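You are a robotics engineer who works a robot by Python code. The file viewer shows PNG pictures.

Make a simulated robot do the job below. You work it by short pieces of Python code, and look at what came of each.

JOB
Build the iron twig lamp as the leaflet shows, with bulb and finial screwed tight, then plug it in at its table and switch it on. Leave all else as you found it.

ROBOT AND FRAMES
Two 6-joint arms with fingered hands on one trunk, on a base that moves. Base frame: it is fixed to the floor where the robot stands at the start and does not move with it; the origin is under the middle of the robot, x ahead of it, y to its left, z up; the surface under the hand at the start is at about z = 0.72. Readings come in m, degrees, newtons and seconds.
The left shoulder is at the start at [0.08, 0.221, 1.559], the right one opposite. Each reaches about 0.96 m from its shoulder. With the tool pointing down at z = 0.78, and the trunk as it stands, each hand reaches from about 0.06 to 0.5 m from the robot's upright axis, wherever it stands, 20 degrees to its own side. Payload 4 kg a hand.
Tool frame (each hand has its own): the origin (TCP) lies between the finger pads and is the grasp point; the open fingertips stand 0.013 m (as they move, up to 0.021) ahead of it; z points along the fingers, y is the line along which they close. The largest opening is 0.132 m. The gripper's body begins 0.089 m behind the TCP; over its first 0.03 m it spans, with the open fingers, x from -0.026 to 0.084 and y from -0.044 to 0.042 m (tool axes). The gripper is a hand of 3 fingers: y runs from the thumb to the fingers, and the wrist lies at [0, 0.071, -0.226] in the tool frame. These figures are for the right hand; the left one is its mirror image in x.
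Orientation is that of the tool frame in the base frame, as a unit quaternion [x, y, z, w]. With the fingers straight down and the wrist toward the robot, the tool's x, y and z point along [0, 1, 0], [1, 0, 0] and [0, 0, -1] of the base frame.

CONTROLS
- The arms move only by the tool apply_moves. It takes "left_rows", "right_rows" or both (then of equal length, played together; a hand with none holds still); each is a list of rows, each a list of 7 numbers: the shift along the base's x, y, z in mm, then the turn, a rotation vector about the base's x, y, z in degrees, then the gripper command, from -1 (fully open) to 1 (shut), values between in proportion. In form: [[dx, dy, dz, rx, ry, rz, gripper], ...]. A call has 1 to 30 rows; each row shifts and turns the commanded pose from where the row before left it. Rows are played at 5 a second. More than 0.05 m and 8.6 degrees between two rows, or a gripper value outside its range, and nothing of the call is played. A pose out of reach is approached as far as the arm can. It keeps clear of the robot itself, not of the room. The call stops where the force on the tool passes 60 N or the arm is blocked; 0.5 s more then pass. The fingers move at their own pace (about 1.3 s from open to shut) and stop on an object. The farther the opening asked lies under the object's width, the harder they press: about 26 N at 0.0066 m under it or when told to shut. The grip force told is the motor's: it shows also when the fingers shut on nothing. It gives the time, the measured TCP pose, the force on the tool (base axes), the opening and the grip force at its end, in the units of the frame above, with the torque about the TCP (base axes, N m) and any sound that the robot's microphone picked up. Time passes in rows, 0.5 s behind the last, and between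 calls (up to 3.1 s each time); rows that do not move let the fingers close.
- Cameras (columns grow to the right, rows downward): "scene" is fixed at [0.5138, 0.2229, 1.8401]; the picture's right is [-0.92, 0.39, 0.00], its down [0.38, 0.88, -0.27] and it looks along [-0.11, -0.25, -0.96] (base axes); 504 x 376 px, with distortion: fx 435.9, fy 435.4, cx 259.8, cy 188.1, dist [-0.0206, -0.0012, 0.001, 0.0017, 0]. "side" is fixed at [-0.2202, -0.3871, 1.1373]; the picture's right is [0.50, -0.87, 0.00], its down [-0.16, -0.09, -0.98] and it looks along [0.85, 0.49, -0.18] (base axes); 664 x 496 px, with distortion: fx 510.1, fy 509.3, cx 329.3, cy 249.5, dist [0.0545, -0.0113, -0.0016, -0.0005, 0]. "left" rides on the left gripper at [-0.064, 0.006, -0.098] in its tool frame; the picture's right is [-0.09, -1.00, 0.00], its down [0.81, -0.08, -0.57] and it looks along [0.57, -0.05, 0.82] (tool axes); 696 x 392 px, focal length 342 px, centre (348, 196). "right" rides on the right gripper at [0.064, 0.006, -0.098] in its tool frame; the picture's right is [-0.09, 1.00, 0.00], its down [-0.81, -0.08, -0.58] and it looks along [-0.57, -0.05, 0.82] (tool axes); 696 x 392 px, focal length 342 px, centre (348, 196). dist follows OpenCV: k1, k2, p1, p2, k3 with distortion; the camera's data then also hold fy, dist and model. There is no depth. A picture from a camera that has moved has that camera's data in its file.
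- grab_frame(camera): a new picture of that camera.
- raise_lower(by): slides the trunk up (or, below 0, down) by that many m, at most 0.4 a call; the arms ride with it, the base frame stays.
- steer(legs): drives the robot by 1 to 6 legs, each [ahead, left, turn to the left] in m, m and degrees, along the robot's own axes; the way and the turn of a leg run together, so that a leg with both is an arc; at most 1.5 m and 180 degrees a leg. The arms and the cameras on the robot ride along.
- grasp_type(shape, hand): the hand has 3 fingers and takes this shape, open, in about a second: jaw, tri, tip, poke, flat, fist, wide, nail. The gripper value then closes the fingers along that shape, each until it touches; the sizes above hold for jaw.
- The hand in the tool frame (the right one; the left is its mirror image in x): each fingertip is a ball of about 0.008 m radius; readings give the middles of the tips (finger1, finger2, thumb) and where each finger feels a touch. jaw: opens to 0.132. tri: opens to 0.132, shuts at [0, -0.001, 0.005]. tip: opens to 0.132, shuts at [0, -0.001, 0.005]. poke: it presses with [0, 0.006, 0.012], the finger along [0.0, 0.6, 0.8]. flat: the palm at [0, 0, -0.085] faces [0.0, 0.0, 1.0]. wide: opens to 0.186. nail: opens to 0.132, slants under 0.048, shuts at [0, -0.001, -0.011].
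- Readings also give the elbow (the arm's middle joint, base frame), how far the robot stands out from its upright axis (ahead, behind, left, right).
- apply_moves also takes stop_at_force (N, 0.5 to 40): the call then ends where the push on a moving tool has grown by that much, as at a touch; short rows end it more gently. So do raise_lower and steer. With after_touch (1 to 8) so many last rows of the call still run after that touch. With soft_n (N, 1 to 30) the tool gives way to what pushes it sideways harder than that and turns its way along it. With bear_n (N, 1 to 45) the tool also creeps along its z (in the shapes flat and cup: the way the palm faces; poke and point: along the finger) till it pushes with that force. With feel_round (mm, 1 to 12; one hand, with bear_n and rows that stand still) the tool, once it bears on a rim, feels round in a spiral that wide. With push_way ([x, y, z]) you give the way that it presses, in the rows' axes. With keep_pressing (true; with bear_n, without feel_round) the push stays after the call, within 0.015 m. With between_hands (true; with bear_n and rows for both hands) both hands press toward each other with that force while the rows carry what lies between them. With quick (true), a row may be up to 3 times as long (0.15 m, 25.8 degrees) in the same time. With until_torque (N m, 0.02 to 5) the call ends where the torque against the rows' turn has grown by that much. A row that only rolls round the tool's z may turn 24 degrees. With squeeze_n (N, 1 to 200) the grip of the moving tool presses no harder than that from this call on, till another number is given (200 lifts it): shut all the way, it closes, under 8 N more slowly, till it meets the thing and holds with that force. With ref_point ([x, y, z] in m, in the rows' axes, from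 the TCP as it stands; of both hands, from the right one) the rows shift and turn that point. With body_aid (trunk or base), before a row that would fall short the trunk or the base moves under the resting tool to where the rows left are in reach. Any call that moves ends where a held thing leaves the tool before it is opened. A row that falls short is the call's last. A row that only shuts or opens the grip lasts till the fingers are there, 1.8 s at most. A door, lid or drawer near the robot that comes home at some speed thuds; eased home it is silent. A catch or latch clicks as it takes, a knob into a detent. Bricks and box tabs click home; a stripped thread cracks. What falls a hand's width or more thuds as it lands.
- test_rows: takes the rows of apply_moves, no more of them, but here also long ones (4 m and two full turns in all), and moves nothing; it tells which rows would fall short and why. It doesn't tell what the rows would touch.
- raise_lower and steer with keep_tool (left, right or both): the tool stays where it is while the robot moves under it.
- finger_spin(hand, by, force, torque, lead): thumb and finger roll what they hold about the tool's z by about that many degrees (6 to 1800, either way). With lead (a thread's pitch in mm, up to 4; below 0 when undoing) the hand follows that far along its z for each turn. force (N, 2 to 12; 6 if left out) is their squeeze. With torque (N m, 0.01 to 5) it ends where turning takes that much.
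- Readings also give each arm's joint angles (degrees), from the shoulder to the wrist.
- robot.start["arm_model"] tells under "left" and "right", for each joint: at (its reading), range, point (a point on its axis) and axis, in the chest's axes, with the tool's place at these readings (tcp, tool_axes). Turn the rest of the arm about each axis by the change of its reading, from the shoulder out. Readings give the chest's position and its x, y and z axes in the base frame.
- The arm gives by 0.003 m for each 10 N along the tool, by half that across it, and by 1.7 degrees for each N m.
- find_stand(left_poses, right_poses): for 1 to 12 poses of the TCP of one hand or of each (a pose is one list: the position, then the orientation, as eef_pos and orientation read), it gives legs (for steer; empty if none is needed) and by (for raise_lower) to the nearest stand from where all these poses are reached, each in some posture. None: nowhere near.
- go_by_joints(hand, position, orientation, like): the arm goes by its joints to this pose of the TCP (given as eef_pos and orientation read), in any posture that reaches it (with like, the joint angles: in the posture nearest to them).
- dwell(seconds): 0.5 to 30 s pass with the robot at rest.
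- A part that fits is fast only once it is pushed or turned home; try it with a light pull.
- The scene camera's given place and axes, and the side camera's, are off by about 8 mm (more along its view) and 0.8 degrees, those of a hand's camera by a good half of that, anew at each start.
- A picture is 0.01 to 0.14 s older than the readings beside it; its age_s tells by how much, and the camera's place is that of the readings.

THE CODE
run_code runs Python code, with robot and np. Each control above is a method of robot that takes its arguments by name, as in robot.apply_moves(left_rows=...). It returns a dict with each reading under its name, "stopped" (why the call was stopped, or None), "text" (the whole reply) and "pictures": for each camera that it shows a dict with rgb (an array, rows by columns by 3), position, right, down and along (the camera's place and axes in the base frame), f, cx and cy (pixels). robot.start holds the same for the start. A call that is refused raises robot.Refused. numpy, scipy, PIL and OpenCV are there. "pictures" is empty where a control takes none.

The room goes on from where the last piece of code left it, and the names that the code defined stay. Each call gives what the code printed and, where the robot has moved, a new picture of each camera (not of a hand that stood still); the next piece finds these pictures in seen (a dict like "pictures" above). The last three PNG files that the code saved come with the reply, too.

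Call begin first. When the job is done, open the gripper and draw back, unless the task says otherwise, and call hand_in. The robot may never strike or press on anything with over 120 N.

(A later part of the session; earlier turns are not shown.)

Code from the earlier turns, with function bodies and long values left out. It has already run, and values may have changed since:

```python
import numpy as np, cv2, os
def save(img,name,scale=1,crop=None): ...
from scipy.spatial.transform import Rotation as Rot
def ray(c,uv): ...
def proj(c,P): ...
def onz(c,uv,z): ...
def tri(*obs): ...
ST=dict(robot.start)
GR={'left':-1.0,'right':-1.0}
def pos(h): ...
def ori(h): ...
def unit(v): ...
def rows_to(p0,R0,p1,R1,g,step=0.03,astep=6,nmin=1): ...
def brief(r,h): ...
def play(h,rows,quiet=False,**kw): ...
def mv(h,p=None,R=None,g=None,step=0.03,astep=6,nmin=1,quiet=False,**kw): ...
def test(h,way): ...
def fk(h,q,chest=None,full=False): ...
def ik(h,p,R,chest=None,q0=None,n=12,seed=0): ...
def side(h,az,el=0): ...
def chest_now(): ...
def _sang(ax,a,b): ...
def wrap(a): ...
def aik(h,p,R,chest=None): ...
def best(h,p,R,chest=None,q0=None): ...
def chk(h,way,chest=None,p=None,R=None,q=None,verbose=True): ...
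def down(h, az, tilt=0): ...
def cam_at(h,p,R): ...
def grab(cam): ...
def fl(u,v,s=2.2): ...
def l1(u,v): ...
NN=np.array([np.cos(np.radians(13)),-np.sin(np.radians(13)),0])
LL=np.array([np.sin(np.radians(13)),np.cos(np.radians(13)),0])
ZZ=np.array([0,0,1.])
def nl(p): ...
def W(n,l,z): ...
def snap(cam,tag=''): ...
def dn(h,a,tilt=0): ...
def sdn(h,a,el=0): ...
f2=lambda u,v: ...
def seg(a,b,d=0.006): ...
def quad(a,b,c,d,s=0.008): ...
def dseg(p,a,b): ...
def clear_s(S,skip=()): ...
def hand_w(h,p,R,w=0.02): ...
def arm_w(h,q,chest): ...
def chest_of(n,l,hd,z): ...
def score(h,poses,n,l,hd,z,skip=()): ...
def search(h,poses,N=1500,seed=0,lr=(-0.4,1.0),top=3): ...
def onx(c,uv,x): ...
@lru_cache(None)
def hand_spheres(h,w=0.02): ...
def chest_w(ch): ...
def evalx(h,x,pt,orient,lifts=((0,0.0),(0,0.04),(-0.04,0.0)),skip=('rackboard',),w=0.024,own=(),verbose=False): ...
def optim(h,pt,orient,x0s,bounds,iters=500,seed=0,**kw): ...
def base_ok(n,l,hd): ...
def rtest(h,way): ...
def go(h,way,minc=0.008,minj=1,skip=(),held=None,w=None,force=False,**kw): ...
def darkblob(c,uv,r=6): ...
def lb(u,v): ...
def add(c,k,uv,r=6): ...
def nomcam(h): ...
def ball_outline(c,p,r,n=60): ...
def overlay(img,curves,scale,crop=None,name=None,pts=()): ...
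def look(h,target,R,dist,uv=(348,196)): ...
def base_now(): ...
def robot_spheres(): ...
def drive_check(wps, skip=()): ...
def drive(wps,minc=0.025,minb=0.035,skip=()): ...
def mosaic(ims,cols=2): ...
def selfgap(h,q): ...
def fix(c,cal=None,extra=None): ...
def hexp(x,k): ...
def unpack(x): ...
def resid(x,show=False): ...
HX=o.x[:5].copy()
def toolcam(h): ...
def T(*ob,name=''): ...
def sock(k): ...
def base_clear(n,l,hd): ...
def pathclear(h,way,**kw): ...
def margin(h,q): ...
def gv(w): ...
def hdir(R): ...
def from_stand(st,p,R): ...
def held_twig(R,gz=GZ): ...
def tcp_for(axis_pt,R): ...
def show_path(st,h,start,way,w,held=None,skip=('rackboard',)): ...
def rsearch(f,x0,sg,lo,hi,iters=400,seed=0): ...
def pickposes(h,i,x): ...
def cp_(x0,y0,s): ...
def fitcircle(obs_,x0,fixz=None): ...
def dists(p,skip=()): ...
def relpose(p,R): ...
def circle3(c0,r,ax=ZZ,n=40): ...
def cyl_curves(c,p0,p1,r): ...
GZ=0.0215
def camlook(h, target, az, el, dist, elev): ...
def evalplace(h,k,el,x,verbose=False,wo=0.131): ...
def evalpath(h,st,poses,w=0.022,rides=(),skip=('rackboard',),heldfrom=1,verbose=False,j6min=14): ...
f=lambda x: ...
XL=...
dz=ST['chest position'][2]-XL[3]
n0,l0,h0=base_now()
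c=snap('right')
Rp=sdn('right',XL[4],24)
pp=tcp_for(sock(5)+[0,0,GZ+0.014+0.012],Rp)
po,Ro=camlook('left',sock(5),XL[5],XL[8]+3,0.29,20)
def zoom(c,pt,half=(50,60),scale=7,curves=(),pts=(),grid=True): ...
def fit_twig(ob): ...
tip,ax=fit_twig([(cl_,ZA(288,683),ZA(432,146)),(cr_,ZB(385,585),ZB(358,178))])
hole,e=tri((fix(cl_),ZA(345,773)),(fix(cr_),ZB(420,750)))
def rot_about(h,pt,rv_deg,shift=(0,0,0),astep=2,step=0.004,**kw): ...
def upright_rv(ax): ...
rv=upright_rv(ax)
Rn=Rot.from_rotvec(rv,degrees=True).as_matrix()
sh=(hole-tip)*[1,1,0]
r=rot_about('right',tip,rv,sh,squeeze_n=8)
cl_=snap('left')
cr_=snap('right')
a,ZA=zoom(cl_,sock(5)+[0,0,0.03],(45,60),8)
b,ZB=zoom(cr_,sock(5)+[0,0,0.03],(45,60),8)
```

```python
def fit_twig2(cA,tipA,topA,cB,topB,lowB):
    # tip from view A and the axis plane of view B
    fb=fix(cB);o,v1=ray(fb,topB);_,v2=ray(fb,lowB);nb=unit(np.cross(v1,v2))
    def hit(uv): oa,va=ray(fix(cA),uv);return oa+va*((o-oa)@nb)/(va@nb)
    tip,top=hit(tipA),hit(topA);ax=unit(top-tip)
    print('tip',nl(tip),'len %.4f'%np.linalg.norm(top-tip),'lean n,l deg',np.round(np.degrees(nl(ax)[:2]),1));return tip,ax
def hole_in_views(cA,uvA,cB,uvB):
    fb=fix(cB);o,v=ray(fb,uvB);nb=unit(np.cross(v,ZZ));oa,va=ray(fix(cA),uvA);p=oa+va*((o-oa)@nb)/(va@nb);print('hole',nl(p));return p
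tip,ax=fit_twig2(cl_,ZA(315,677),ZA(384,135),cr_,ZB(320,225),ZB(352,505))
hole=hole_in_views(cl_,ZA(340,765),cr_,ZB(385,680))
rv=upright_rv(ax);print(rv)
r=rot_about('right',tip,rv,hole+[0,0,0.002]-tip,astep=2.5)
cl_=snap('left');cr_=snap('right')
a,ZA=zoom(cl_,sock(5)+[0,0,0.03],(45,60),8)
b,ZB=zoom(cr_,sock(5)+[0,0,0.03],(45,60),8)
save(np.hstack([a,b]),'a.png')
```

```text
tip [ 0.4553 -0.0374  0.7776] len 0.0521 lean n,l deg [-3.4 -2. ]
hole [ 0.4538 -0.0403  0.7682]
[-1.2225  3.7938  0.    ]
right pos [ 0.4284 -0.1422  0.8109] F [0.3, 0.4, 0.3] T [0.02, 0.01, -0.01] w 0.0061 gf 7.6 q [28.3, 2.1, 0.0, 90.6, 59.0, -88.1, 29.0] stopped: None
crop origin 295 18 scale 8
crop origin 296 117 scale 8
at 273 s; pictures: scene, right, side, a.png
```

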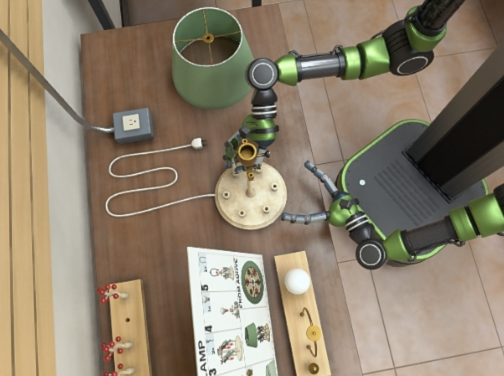

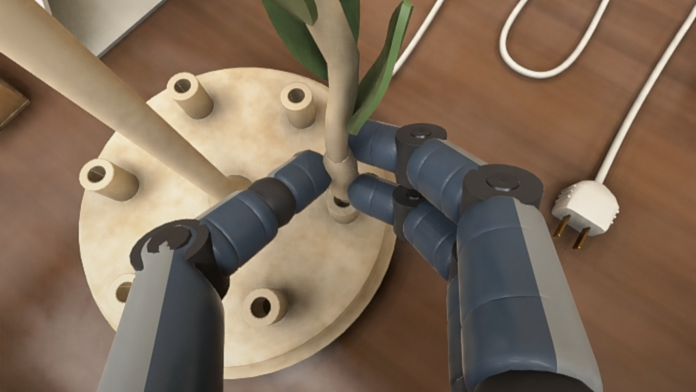

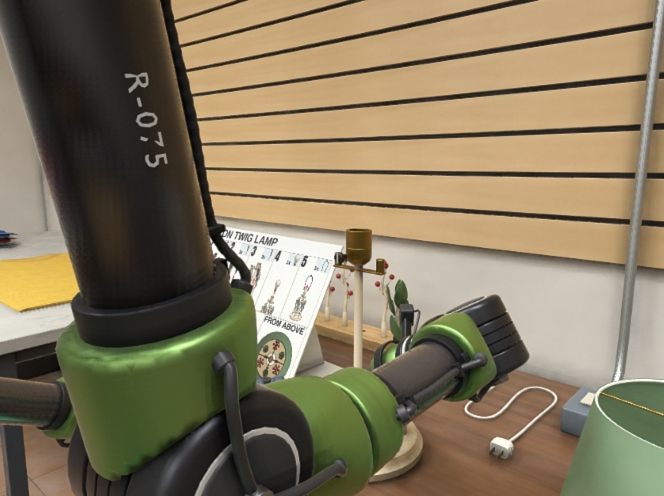

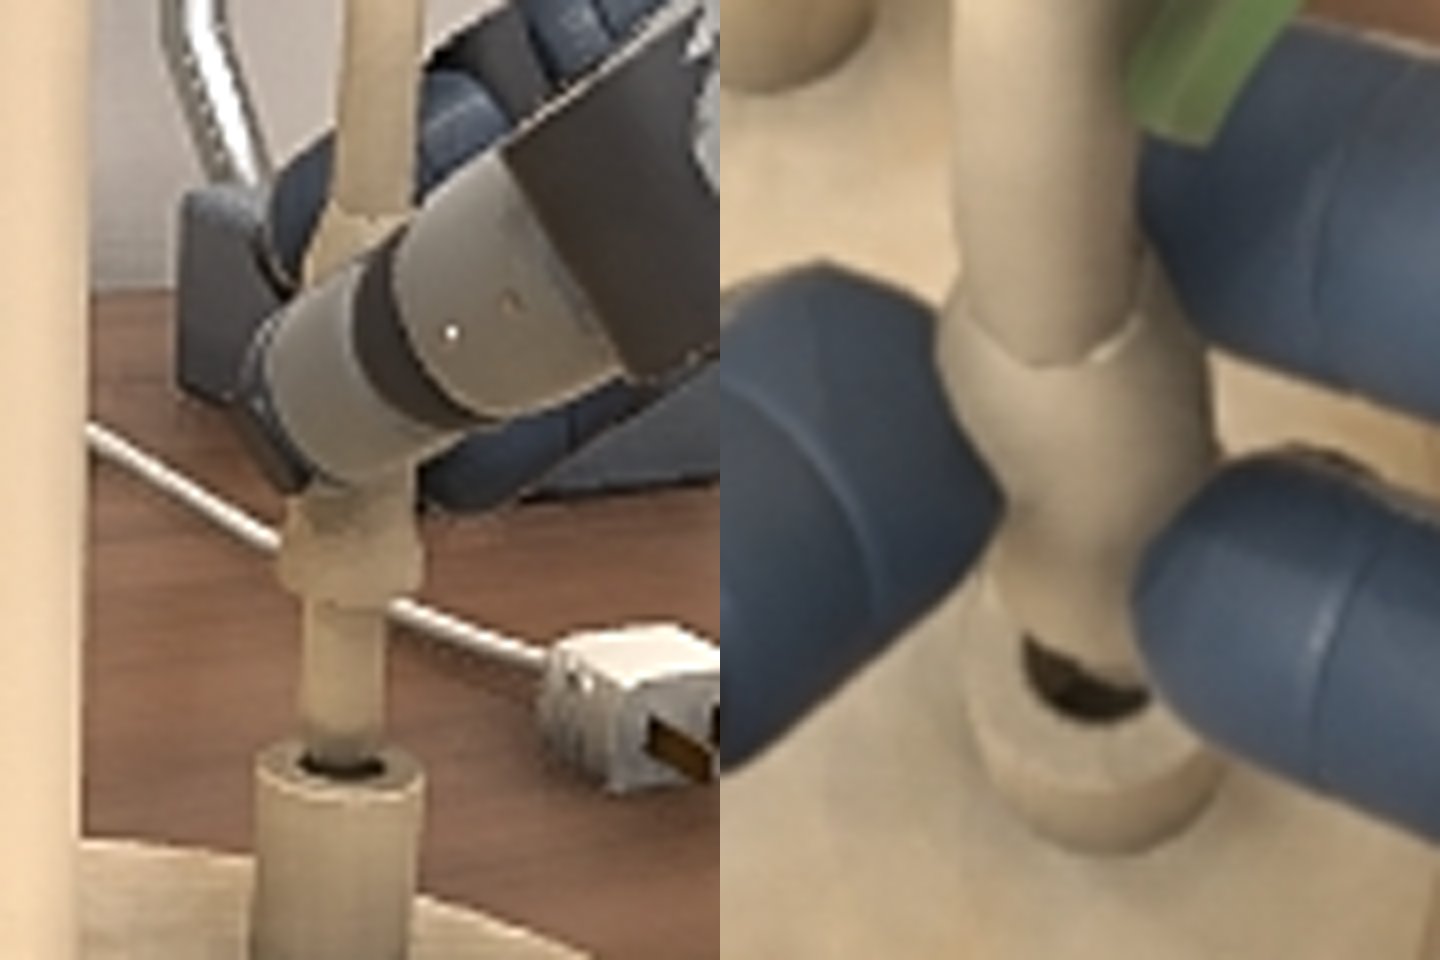

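```python
def rel(h,d,n=1,rv=(0,0,0),still=0,g=None,**kw):
    g=GR[h] if g is None else g
    return play(h,[[*(np.array(d,float)/n),*(np.array(rv,float)/n),g]]*n+[[0,0,0,0,0,0,g]]*still,**kw)
yh=unit(ori('right')[:,1]*[1,1,0])
rel('right',-1.2*yh)
z0=pos('right')[2]
r=rel('right',(0,0,-8),8,still=2,stop_at_force=2.5);print('sank',(z0-pos('right')[2])*1000,r.get('right_mean force'))
cl_=snap('left');cr_=snap('right')
a,ZA=zoom(cl_,sock(5)+[0,0,0.03],(45,60),8)
b,ZB=zoom(cr_,sock(5)+[0,0,0.03],(45,60),8)
save(np.hstack([a,b]),'a.png')
```

```text
right pos [ 0.4292 -0.1434  0.8121] F [0.2, 0.4, -0.1] T [-0.01, -0.01, 0.01] w 0.0061 gf 7.9 q [28.3, 2.0, 0.0, 90.7, 59.0, -88.1, 29.1] stopped: None
right pos [ 0.429  -0.1432  0.8118] F [-0.1, 0.0, 0.4] T [-0.03, 0.0, 0.02] w 0.0062 gf 8.1 q [28.3, 2.0, 0.0, 90.7, 59.0, -88.0, 29.0] stopped: stopped in row 4 (right hand): the force on the tool changed by as much as was asked; the commanded pose now lies on the row's line, as far along as the tool got
sank 0.300000000000078 None
crop origin 295 17 scale 8
crop origin 294 115 scale 8
at 275 s; pictures: scene, side, a.png
```

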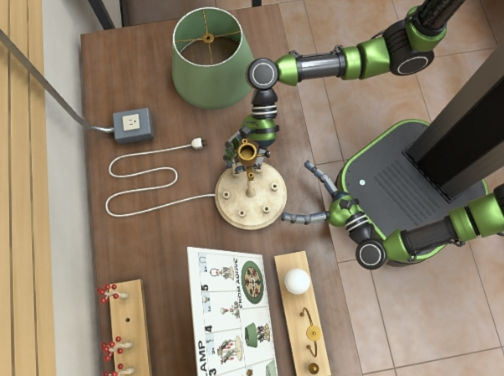

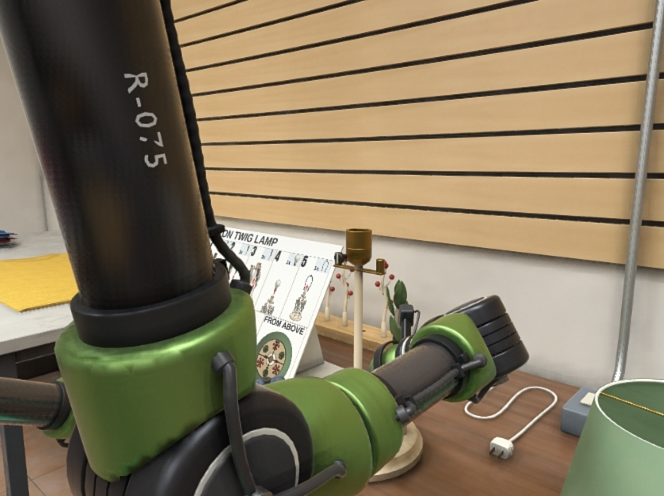

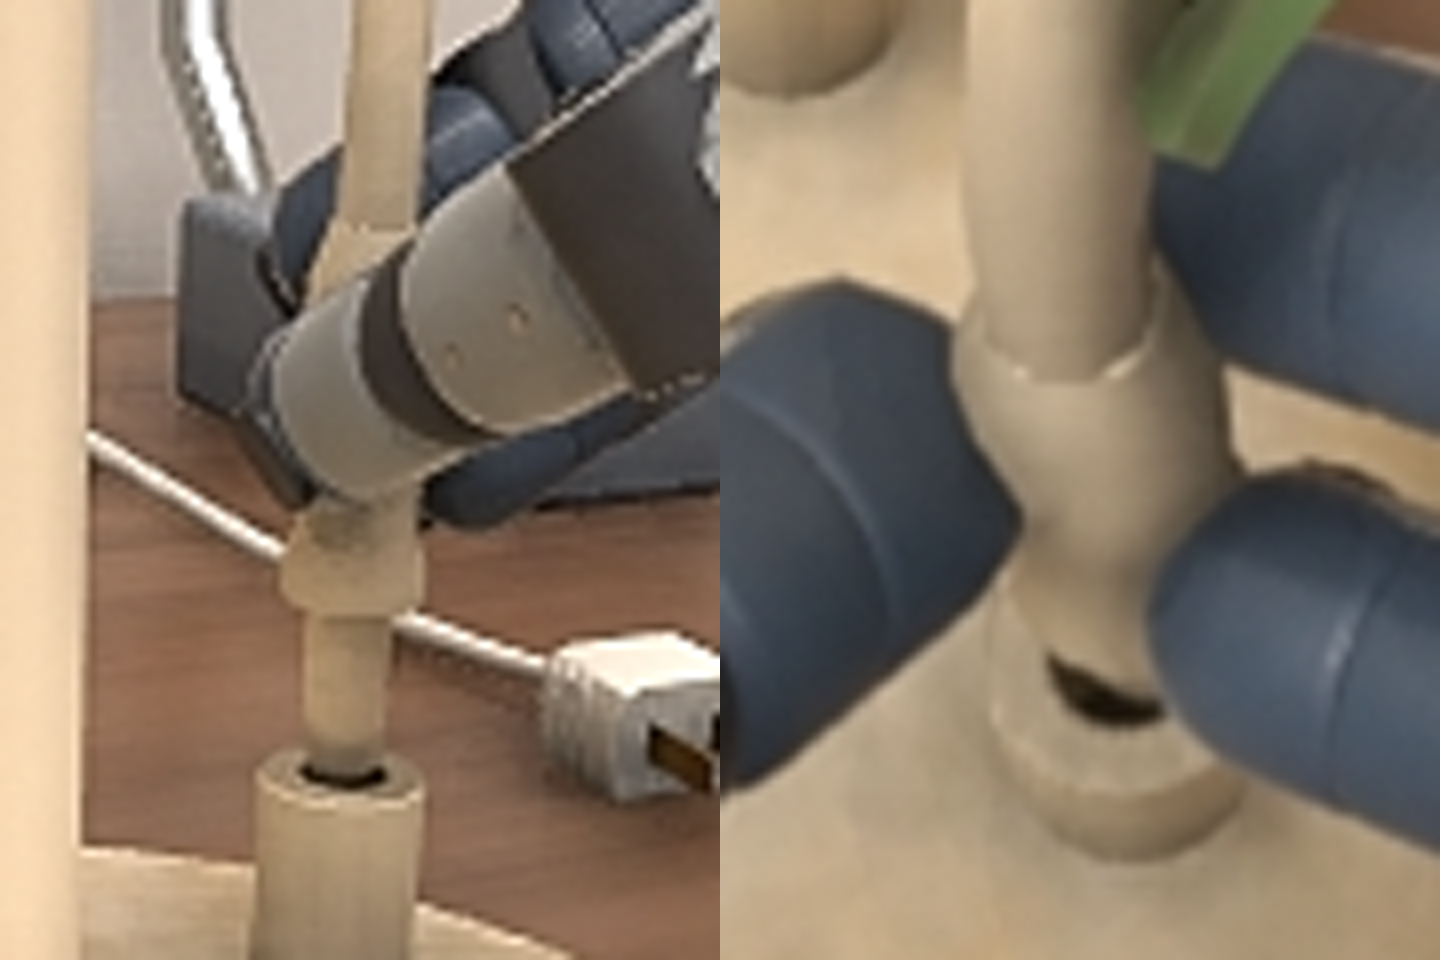

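```python
def both(k,dz=0.03,half=(45,60),sc_=8,name='a.png'):
    global cl_,cr_,ZA,ZB
    cl_=snap('left');cr_=snap('right')
    a,ZA=zoom(cl_,sock(k)+[0,0,dz],half,sc_);b,ZB=zoom(cr_,sock(k)+[0,0,dz],half,sc_)
    save(np.hstack([a,b]),name)
z0=pos('right')[2]
for i in range(3):
    r=rel('right',(0,0,-2),2,still=3,stop_at_force=4);print('sank',(z0-pos('right')[2])*1000,r.get('right_mean force'))
    if r['stopped'] or r['right_mean force'][2]>2: break
both(5)
```

```text
right pos [ 0.428  -0.1418  0.8101] F [-0.5, -0.9, 3.9] T [0.02, -0.01, 0.01] w 0.0068 gf 8.4 q [28.3, 2.0, 0.0, 90.5, 59.1, -87.9, 28.8] stopped: None
sank 1.6999999999999238 [-0.57, 0.23, 3.61]
crop origin 295 17 scale 8
crop origin 297 114 scale 8
at 276 s; pictures: scene, side, a.png
```

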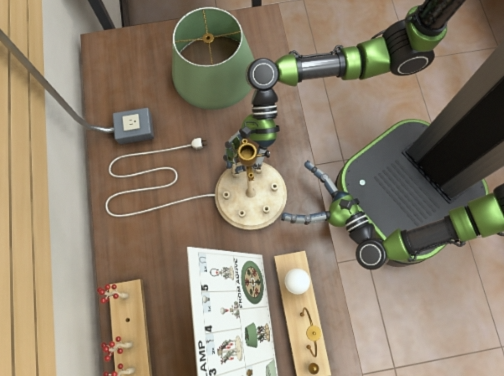

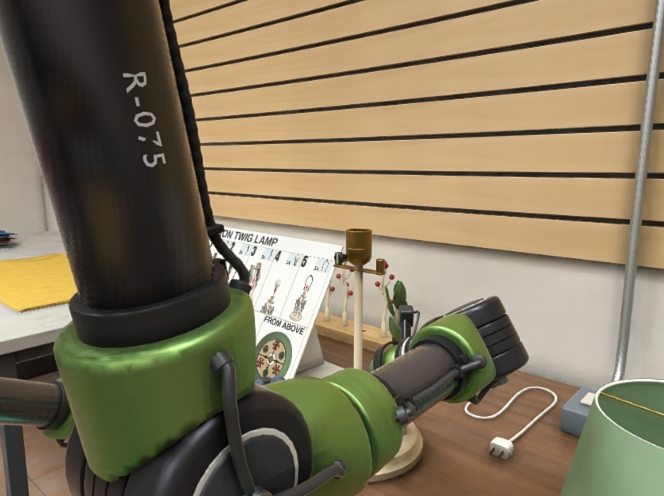

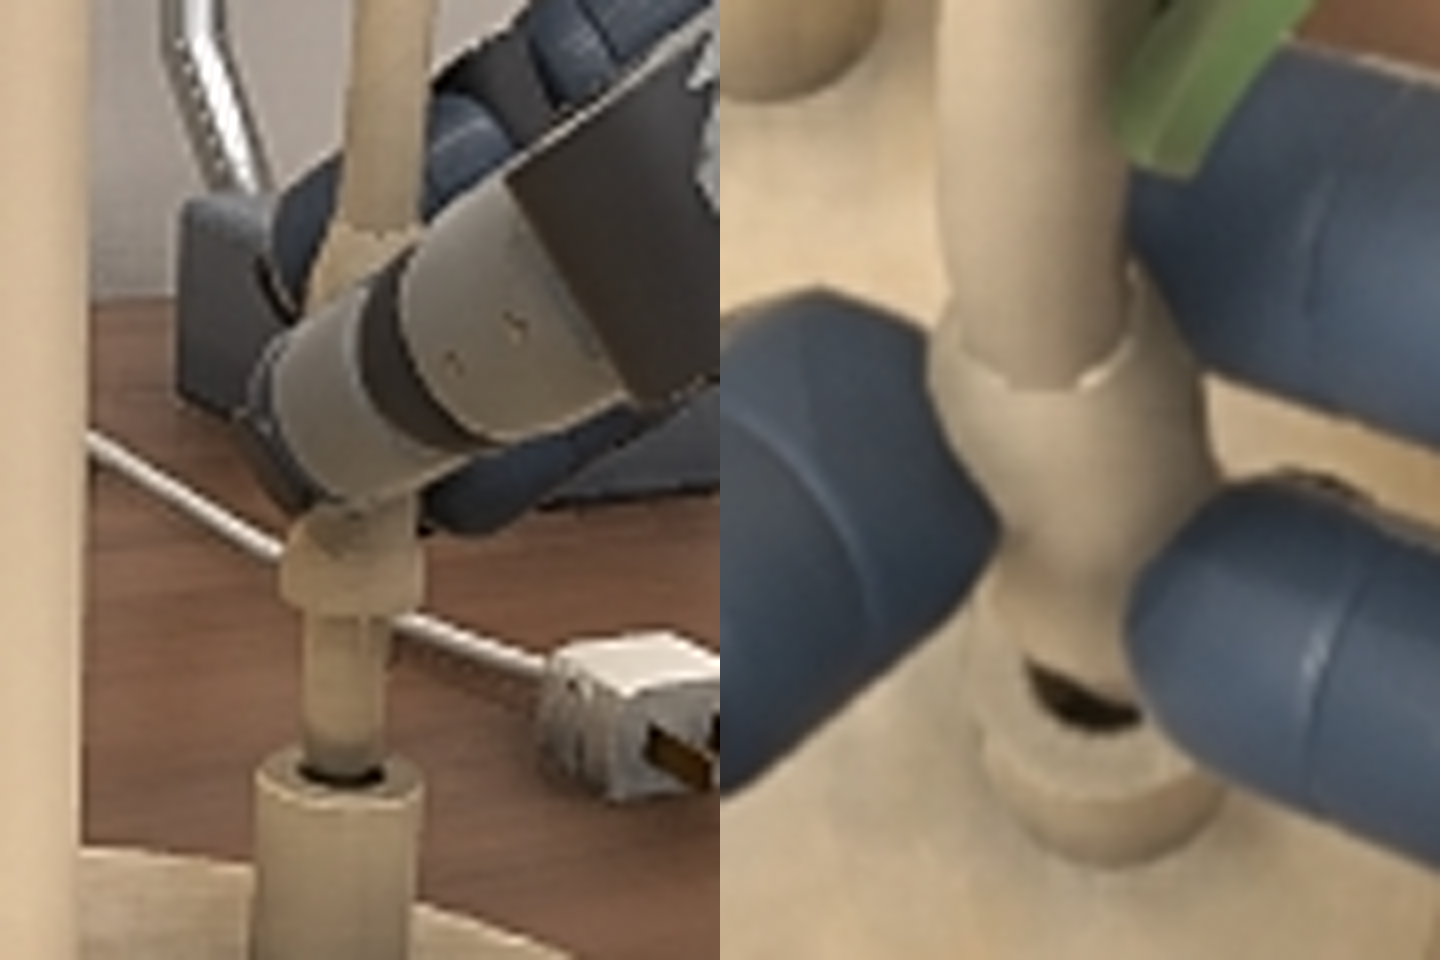

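```python
def hv(a): return np.cos(np.radians(a))*NN+np.sin(np.radians(a))*LL
rel('right',(0,0,3),1,quiet=True)
rel('right',2.8*hv(143),1,still=1,quiet=True)
both(5,name='b.png')
def sink(h,total=8,step=2,lim=2.5,stop=4):
    z0=pos(h)[2]
    for i in range(int(total/step)):
        r=rel(h,(0,0,-step),2,still=3,stop_at_force=stop,quiet=True);F=r.get(h+'_mean force') or r[h+'_contact_force']
        print('sank %.1f'%((z0-pos(h)[2])*1000),F,r['stopped'] and 'stopped')
        if r['stopped'] or F[2]>lim: break
    return r
sink('right',10)
both(5)
```

```text
crop origin 295 18 scale 8
crop origin 303 116 scale 8
sank 2.0 [0.12, 0.03, 0.74] None
sank 2.5 [-1.26, -0.45, 4.2] None
crop origin 295 18 scale 8
crop origin 303 113 scale 8
at 280 s; pictures: scene, side, b.png, a.png
```

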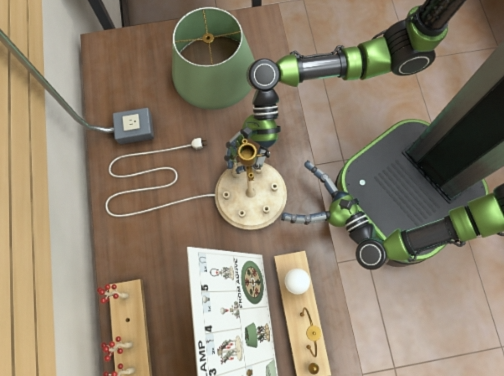

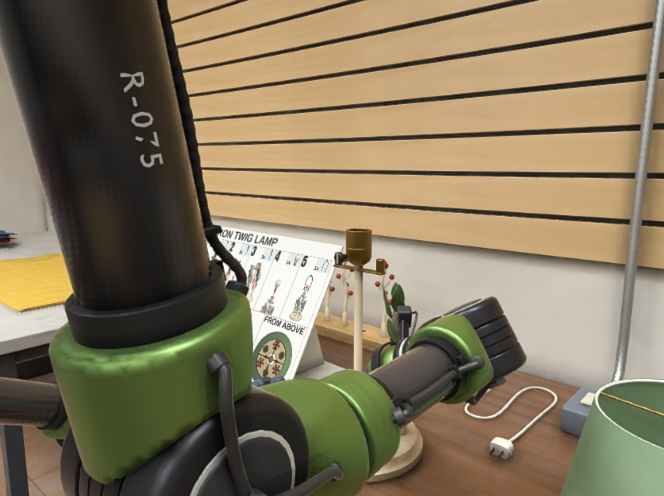

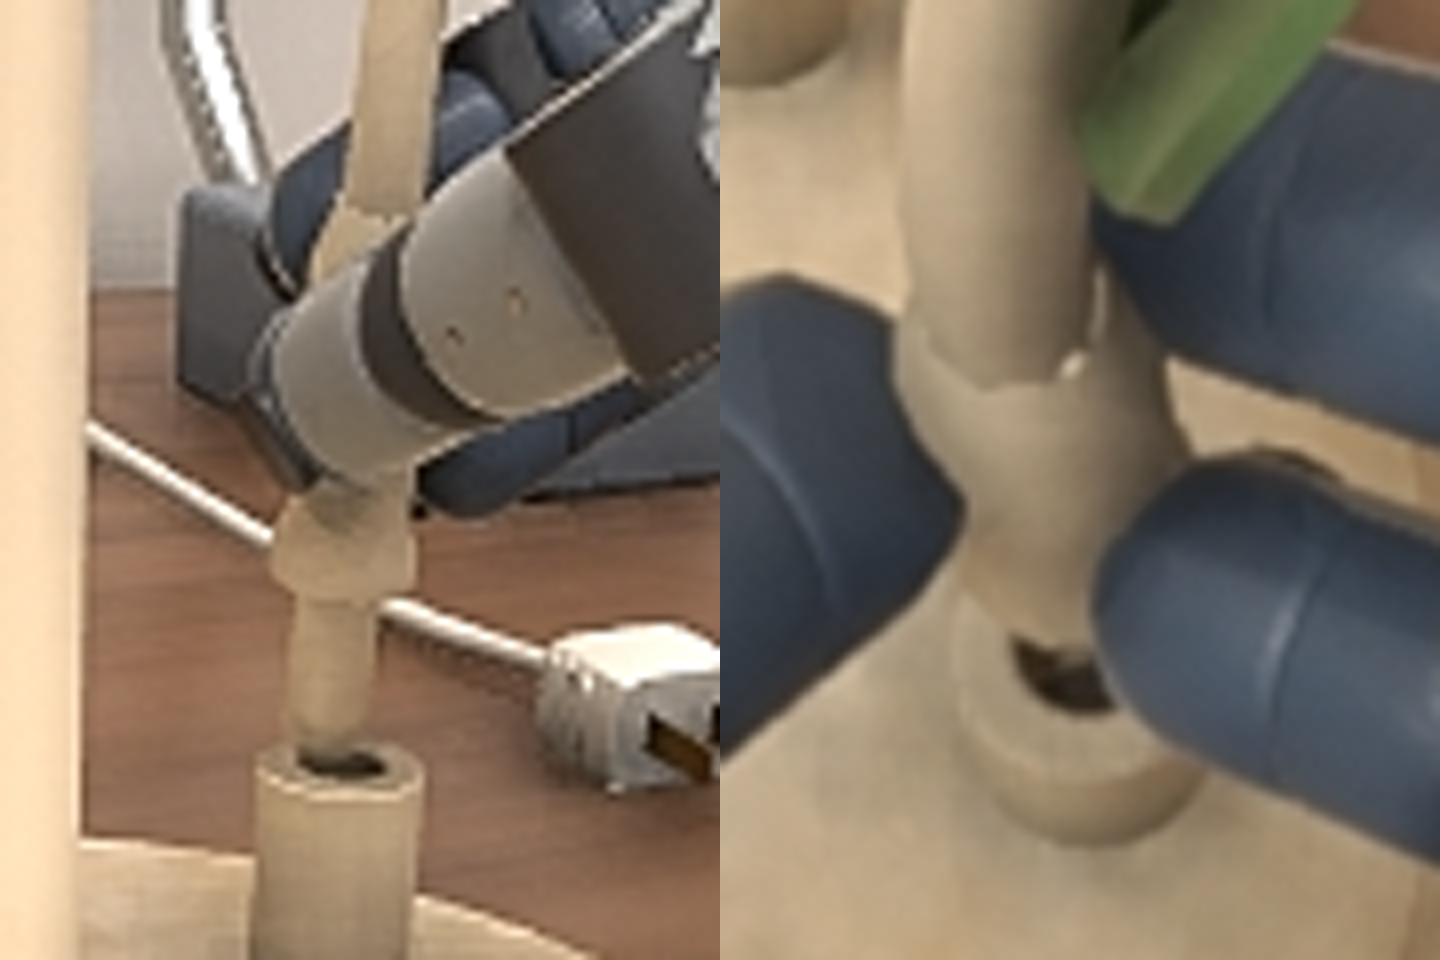

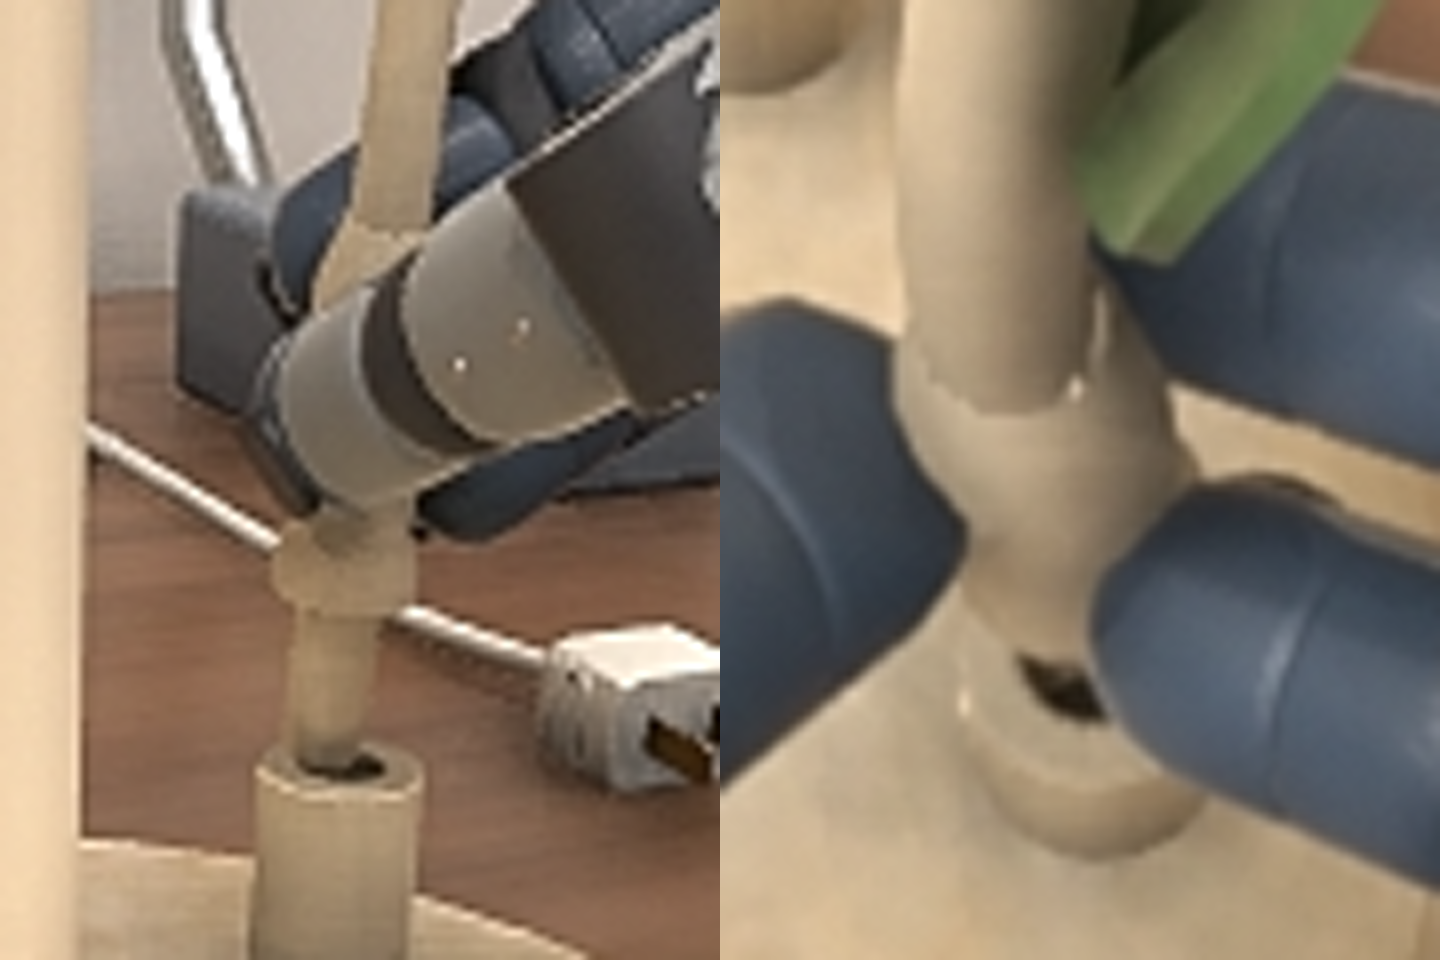

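```python
fl_=fix(cl_)
hole=onz(fl_,ZA(340,767),HX[2]);tip=onz(fl_,ZA(324,752),HX[2]+0.0003)
print(nl(tip-hole)*1000)
fr_=fix(cr_)
top,e=tri((fl_,ZA(392,228)),(fr_,ZB(278,330)));ax=unit(top-tip);print(e,np.linalg.norm(top-tip),np.degrees(nl(ax)[:2]))
print('tip in right crop',(proj(fr_,tip)-ZB(0,0))*8,'hole',(proj(fr_,hole)-ZB(0,0))*8)
rv=upright_rv(ax)
rel('right',(0,0,3.0),2,quiet=True)
r=rot_about('right',tip+[0,0,0.002],rv,(hole-tip)*[1,1,0],astep=1.5)
both(5)
```

```text
[ 3.6973 -0.2837  0.3   ]
[0.0001, 0.0001] 0.05500761055749189 [-9.2636  2.2158]
tip in right crop [433.3897 590.4388] hole [394.262  635.8351]
right pos [ 0.4298 -0.1412  0.8119] F [-0.6, -0.4, 0.0] T [-0.02, 0.0, 0.0] w 0.0067 gf 8.7 q [28.8, 5.8, 0.0, 87.6, 61.1, -93.4, 37.5] stopped: None
crop origin 295 17 scale 8
crop origin 300 116 scale 8
at 282 s; pictures: scene, right, side, a.png
```

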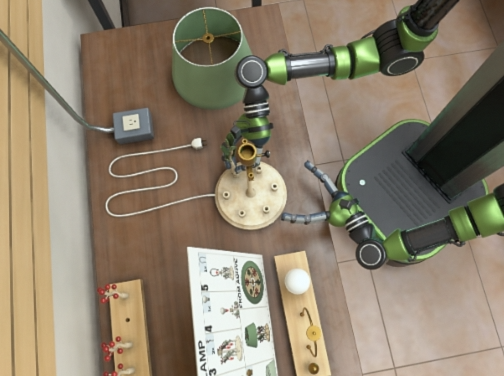

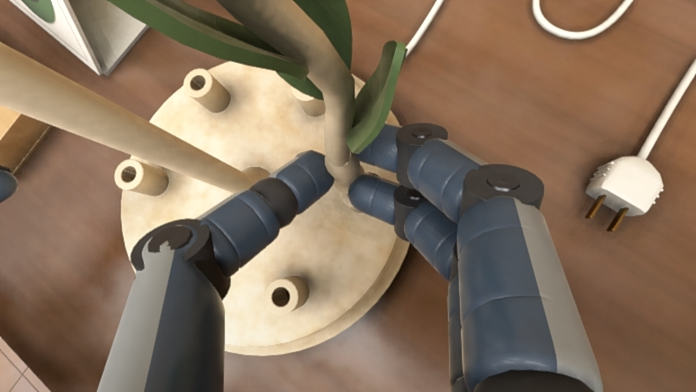

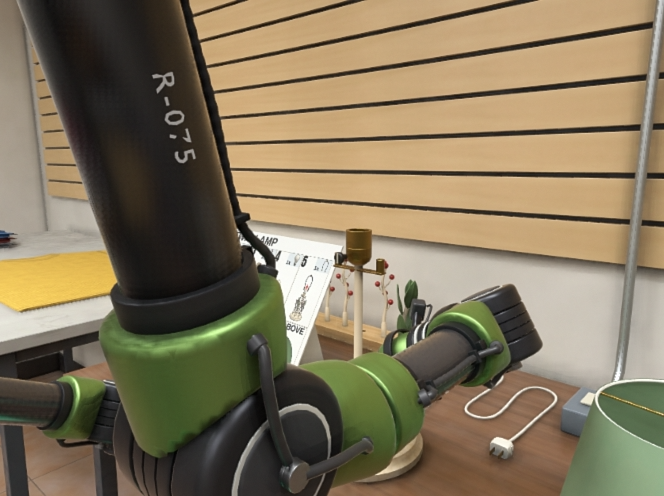

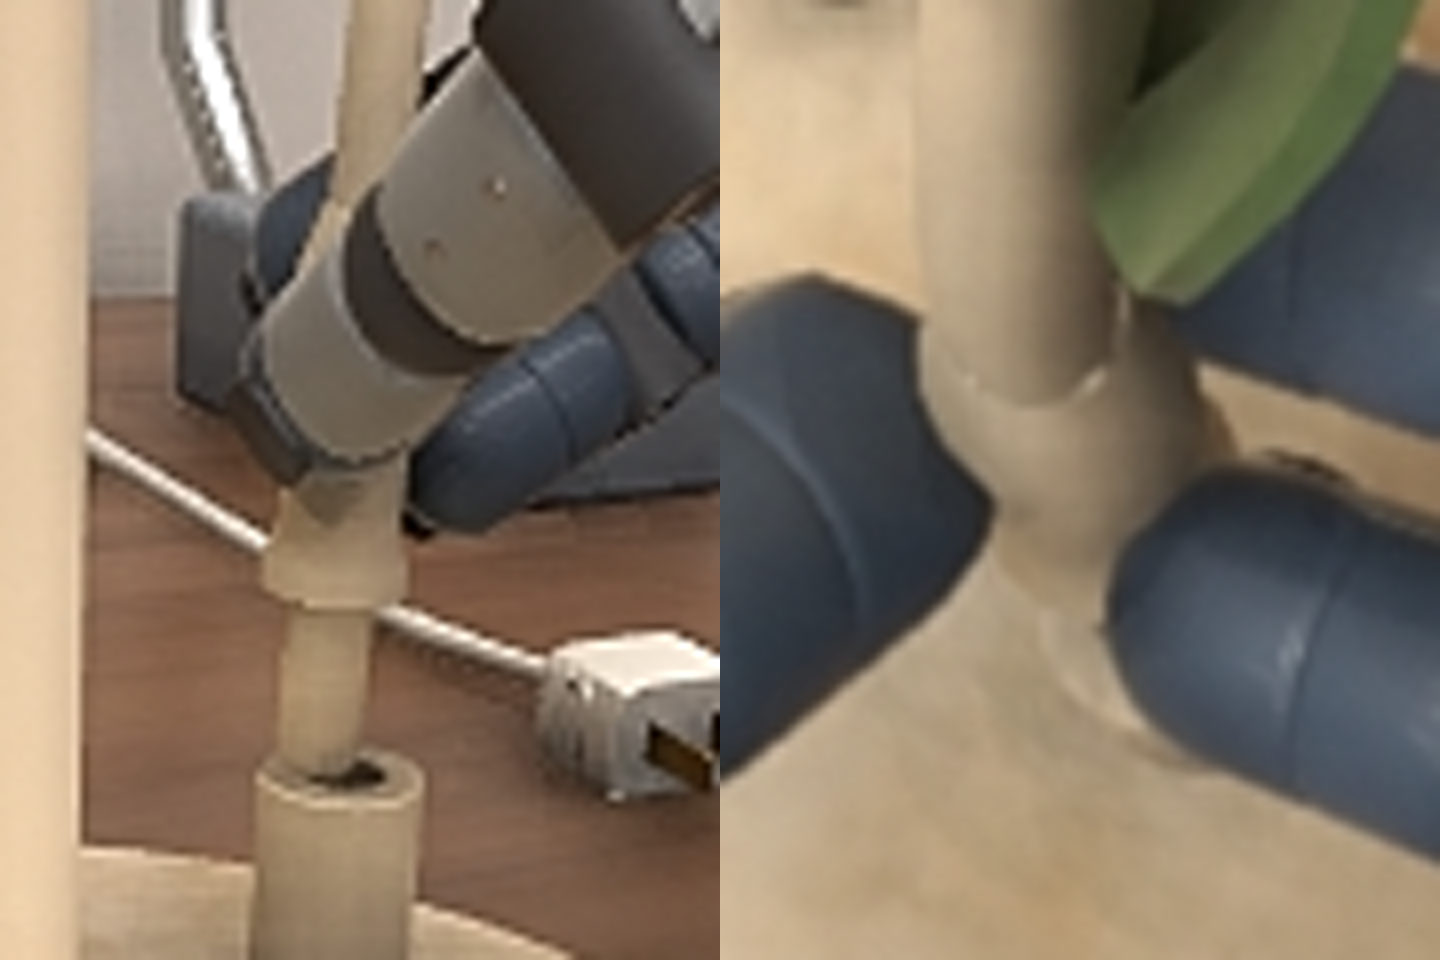

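```python
fl_=fix(cl_)
rt=unit(np.cross(ray(fl_,ZA(340,773))[1],ZZ))
rel('right',2.6*rt,2,still=1,quiet=True)
both(5,name='b.png')
sink('right',8,step=1.5,lim=1.2,stop=4)
both(5)
```

```text
crop origin 295 17 scale 8
crop origin 300 110 scale 8
sank 1.6 [-0.11, -0.04, -0.5] None
sank 2.1 [-0.17, -0.14, -0.18] None
sank 3.9 [0.11, -0.35, -0.26] None
sank 7.0 [-0.3, -0.35, -0.23] None
sank 8.1 [0.18, -0.54, -0.75] None
crop origin 295 17 scale 8
crop origin 295 107 scale 8
at 289 s; pictures: scene, right, side, b.png, a.png
```

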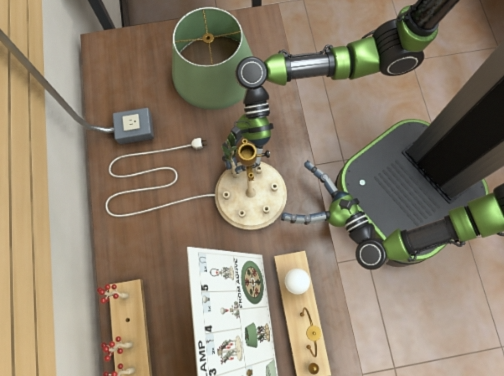

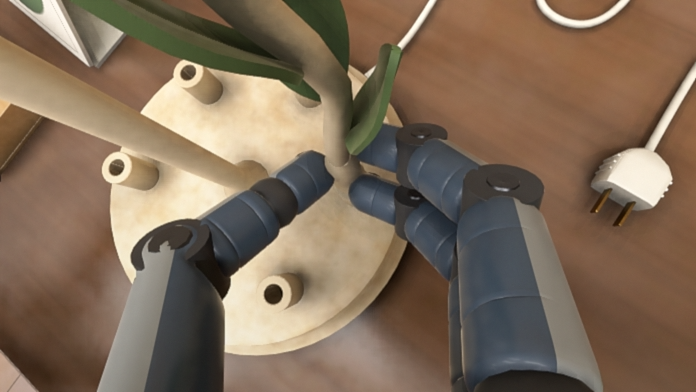

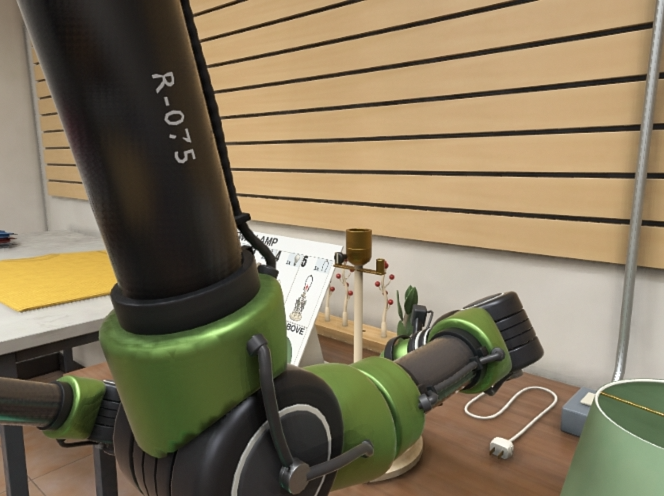

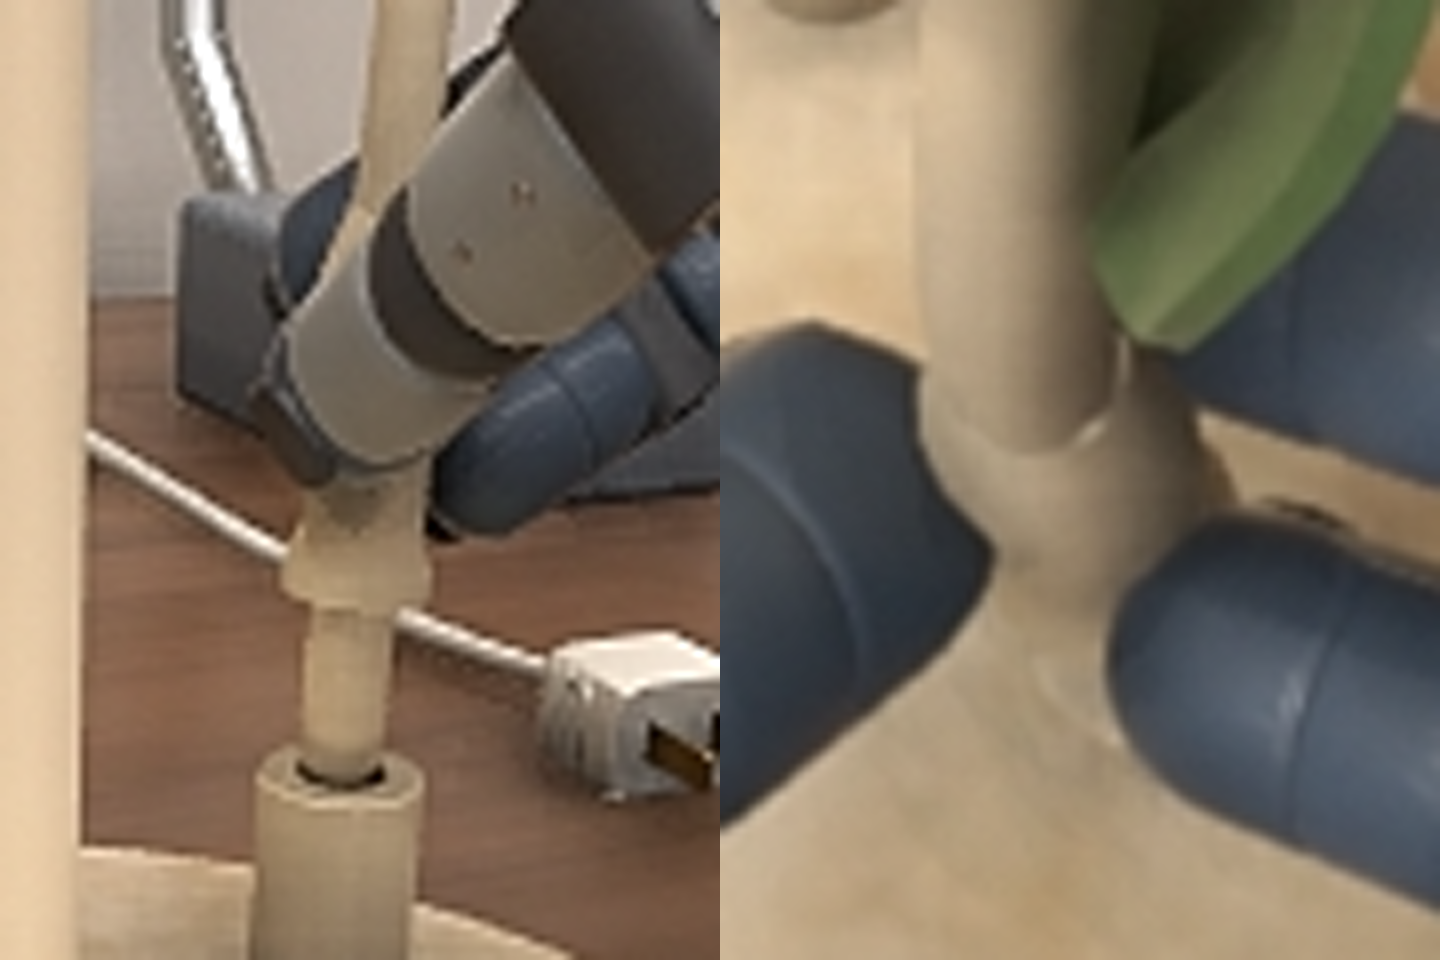

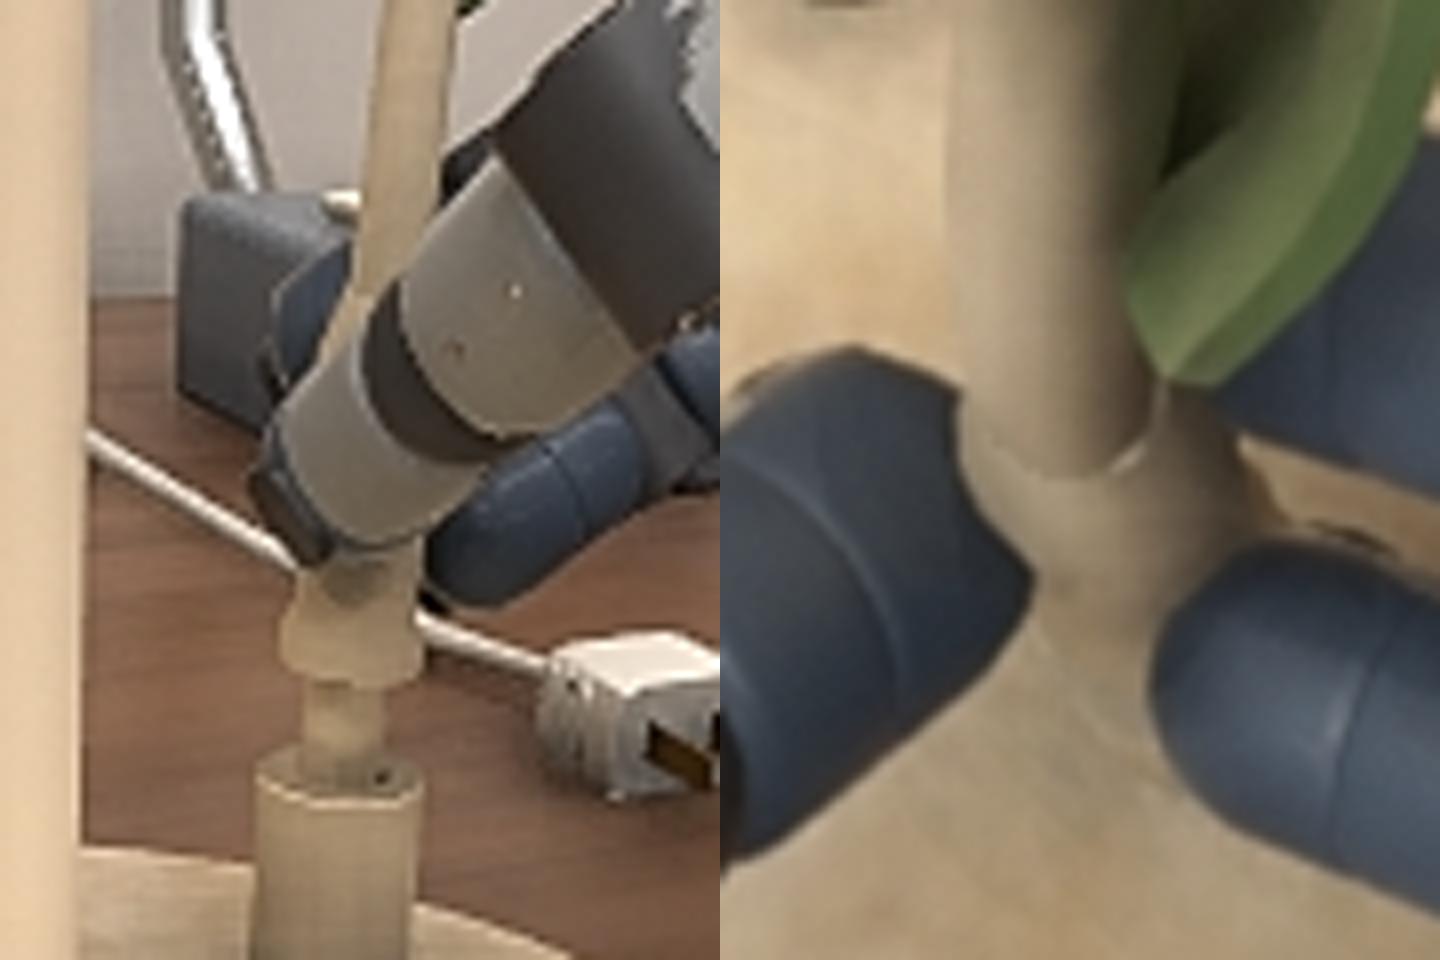

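```python
sink('right',16,step=2,lim=5,stop=6)
print(ST['text'][-900:])
both(5)
```

```text
sank 2.6 [-0.16, 0.07, -0.9] None
sank 4.8 [-0.25, 0.22, -0.26] None
sank 4.9 [-0.57, -0.07, -0.5] None
sank 8.2 [-0.01, -0.49, -0.34] None
sank 9.4 [-0.57, -0.17, -0.22] None
sank 10.9 [-0.55, 0.09, 1.18] None
sank 12.6 [0.32, 1.39, 4.38] None
sank 12.8 [0.3, 2.23, 7.48] None
0.0778, 0.2267, 0.9972]
right_eef_pos: [0.4273, -0.1429, 0.7921]
right_orientation: [0.898, 0.201, 0.371, -0.125]
right_contact_force: [-0.2, 1.9, 7.7]
right_mean force: [0.3, 2.23, 7.48]
right_torque: [0.07, -0.05, -0.01]
right_width: 0.0067
right_grasp_force: 8.1
right_shape: jaw
right_fingertips: [[0.0122, 0.0094, 0.0058], [-0.0119, 0.01, 0.0042], [0.0004, -0.0108, 0.0026]]
right_touch: [[0.0091, 0.0056, 0.0024], [-0.0072, 0.0051, 0.0102], [0.0004, -0.0049, 0.0034]]
right_joint angles: [29.2, 5.9, 0.0, 83.8, 61.1, -91.9, 33.7]
right_elbow: [-0.0117, -0.2074, 0.9866]
right joints allow a turn about the tool's z of: [120.0, -210.0]
trunk travel left (down, up): [-0.606, 0.234]
robot x, y, heading: [-0.219, 0.0069, 14.8]
stands out: [0.614, 0.29, 0.314, 0.49]
chest position: [-0.2175, 0.0074, 1.353]
chest axes: [[0.9663, 0.2575, -0.0014], [-0.2575, 0.9663, 0.0001], [0.0014, 0.0003, 1.0]]
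crop origin 296 18 scale 8
crop origin 291 95 scale 8
at 299 s; pictures: scene, right, side, a.png
```

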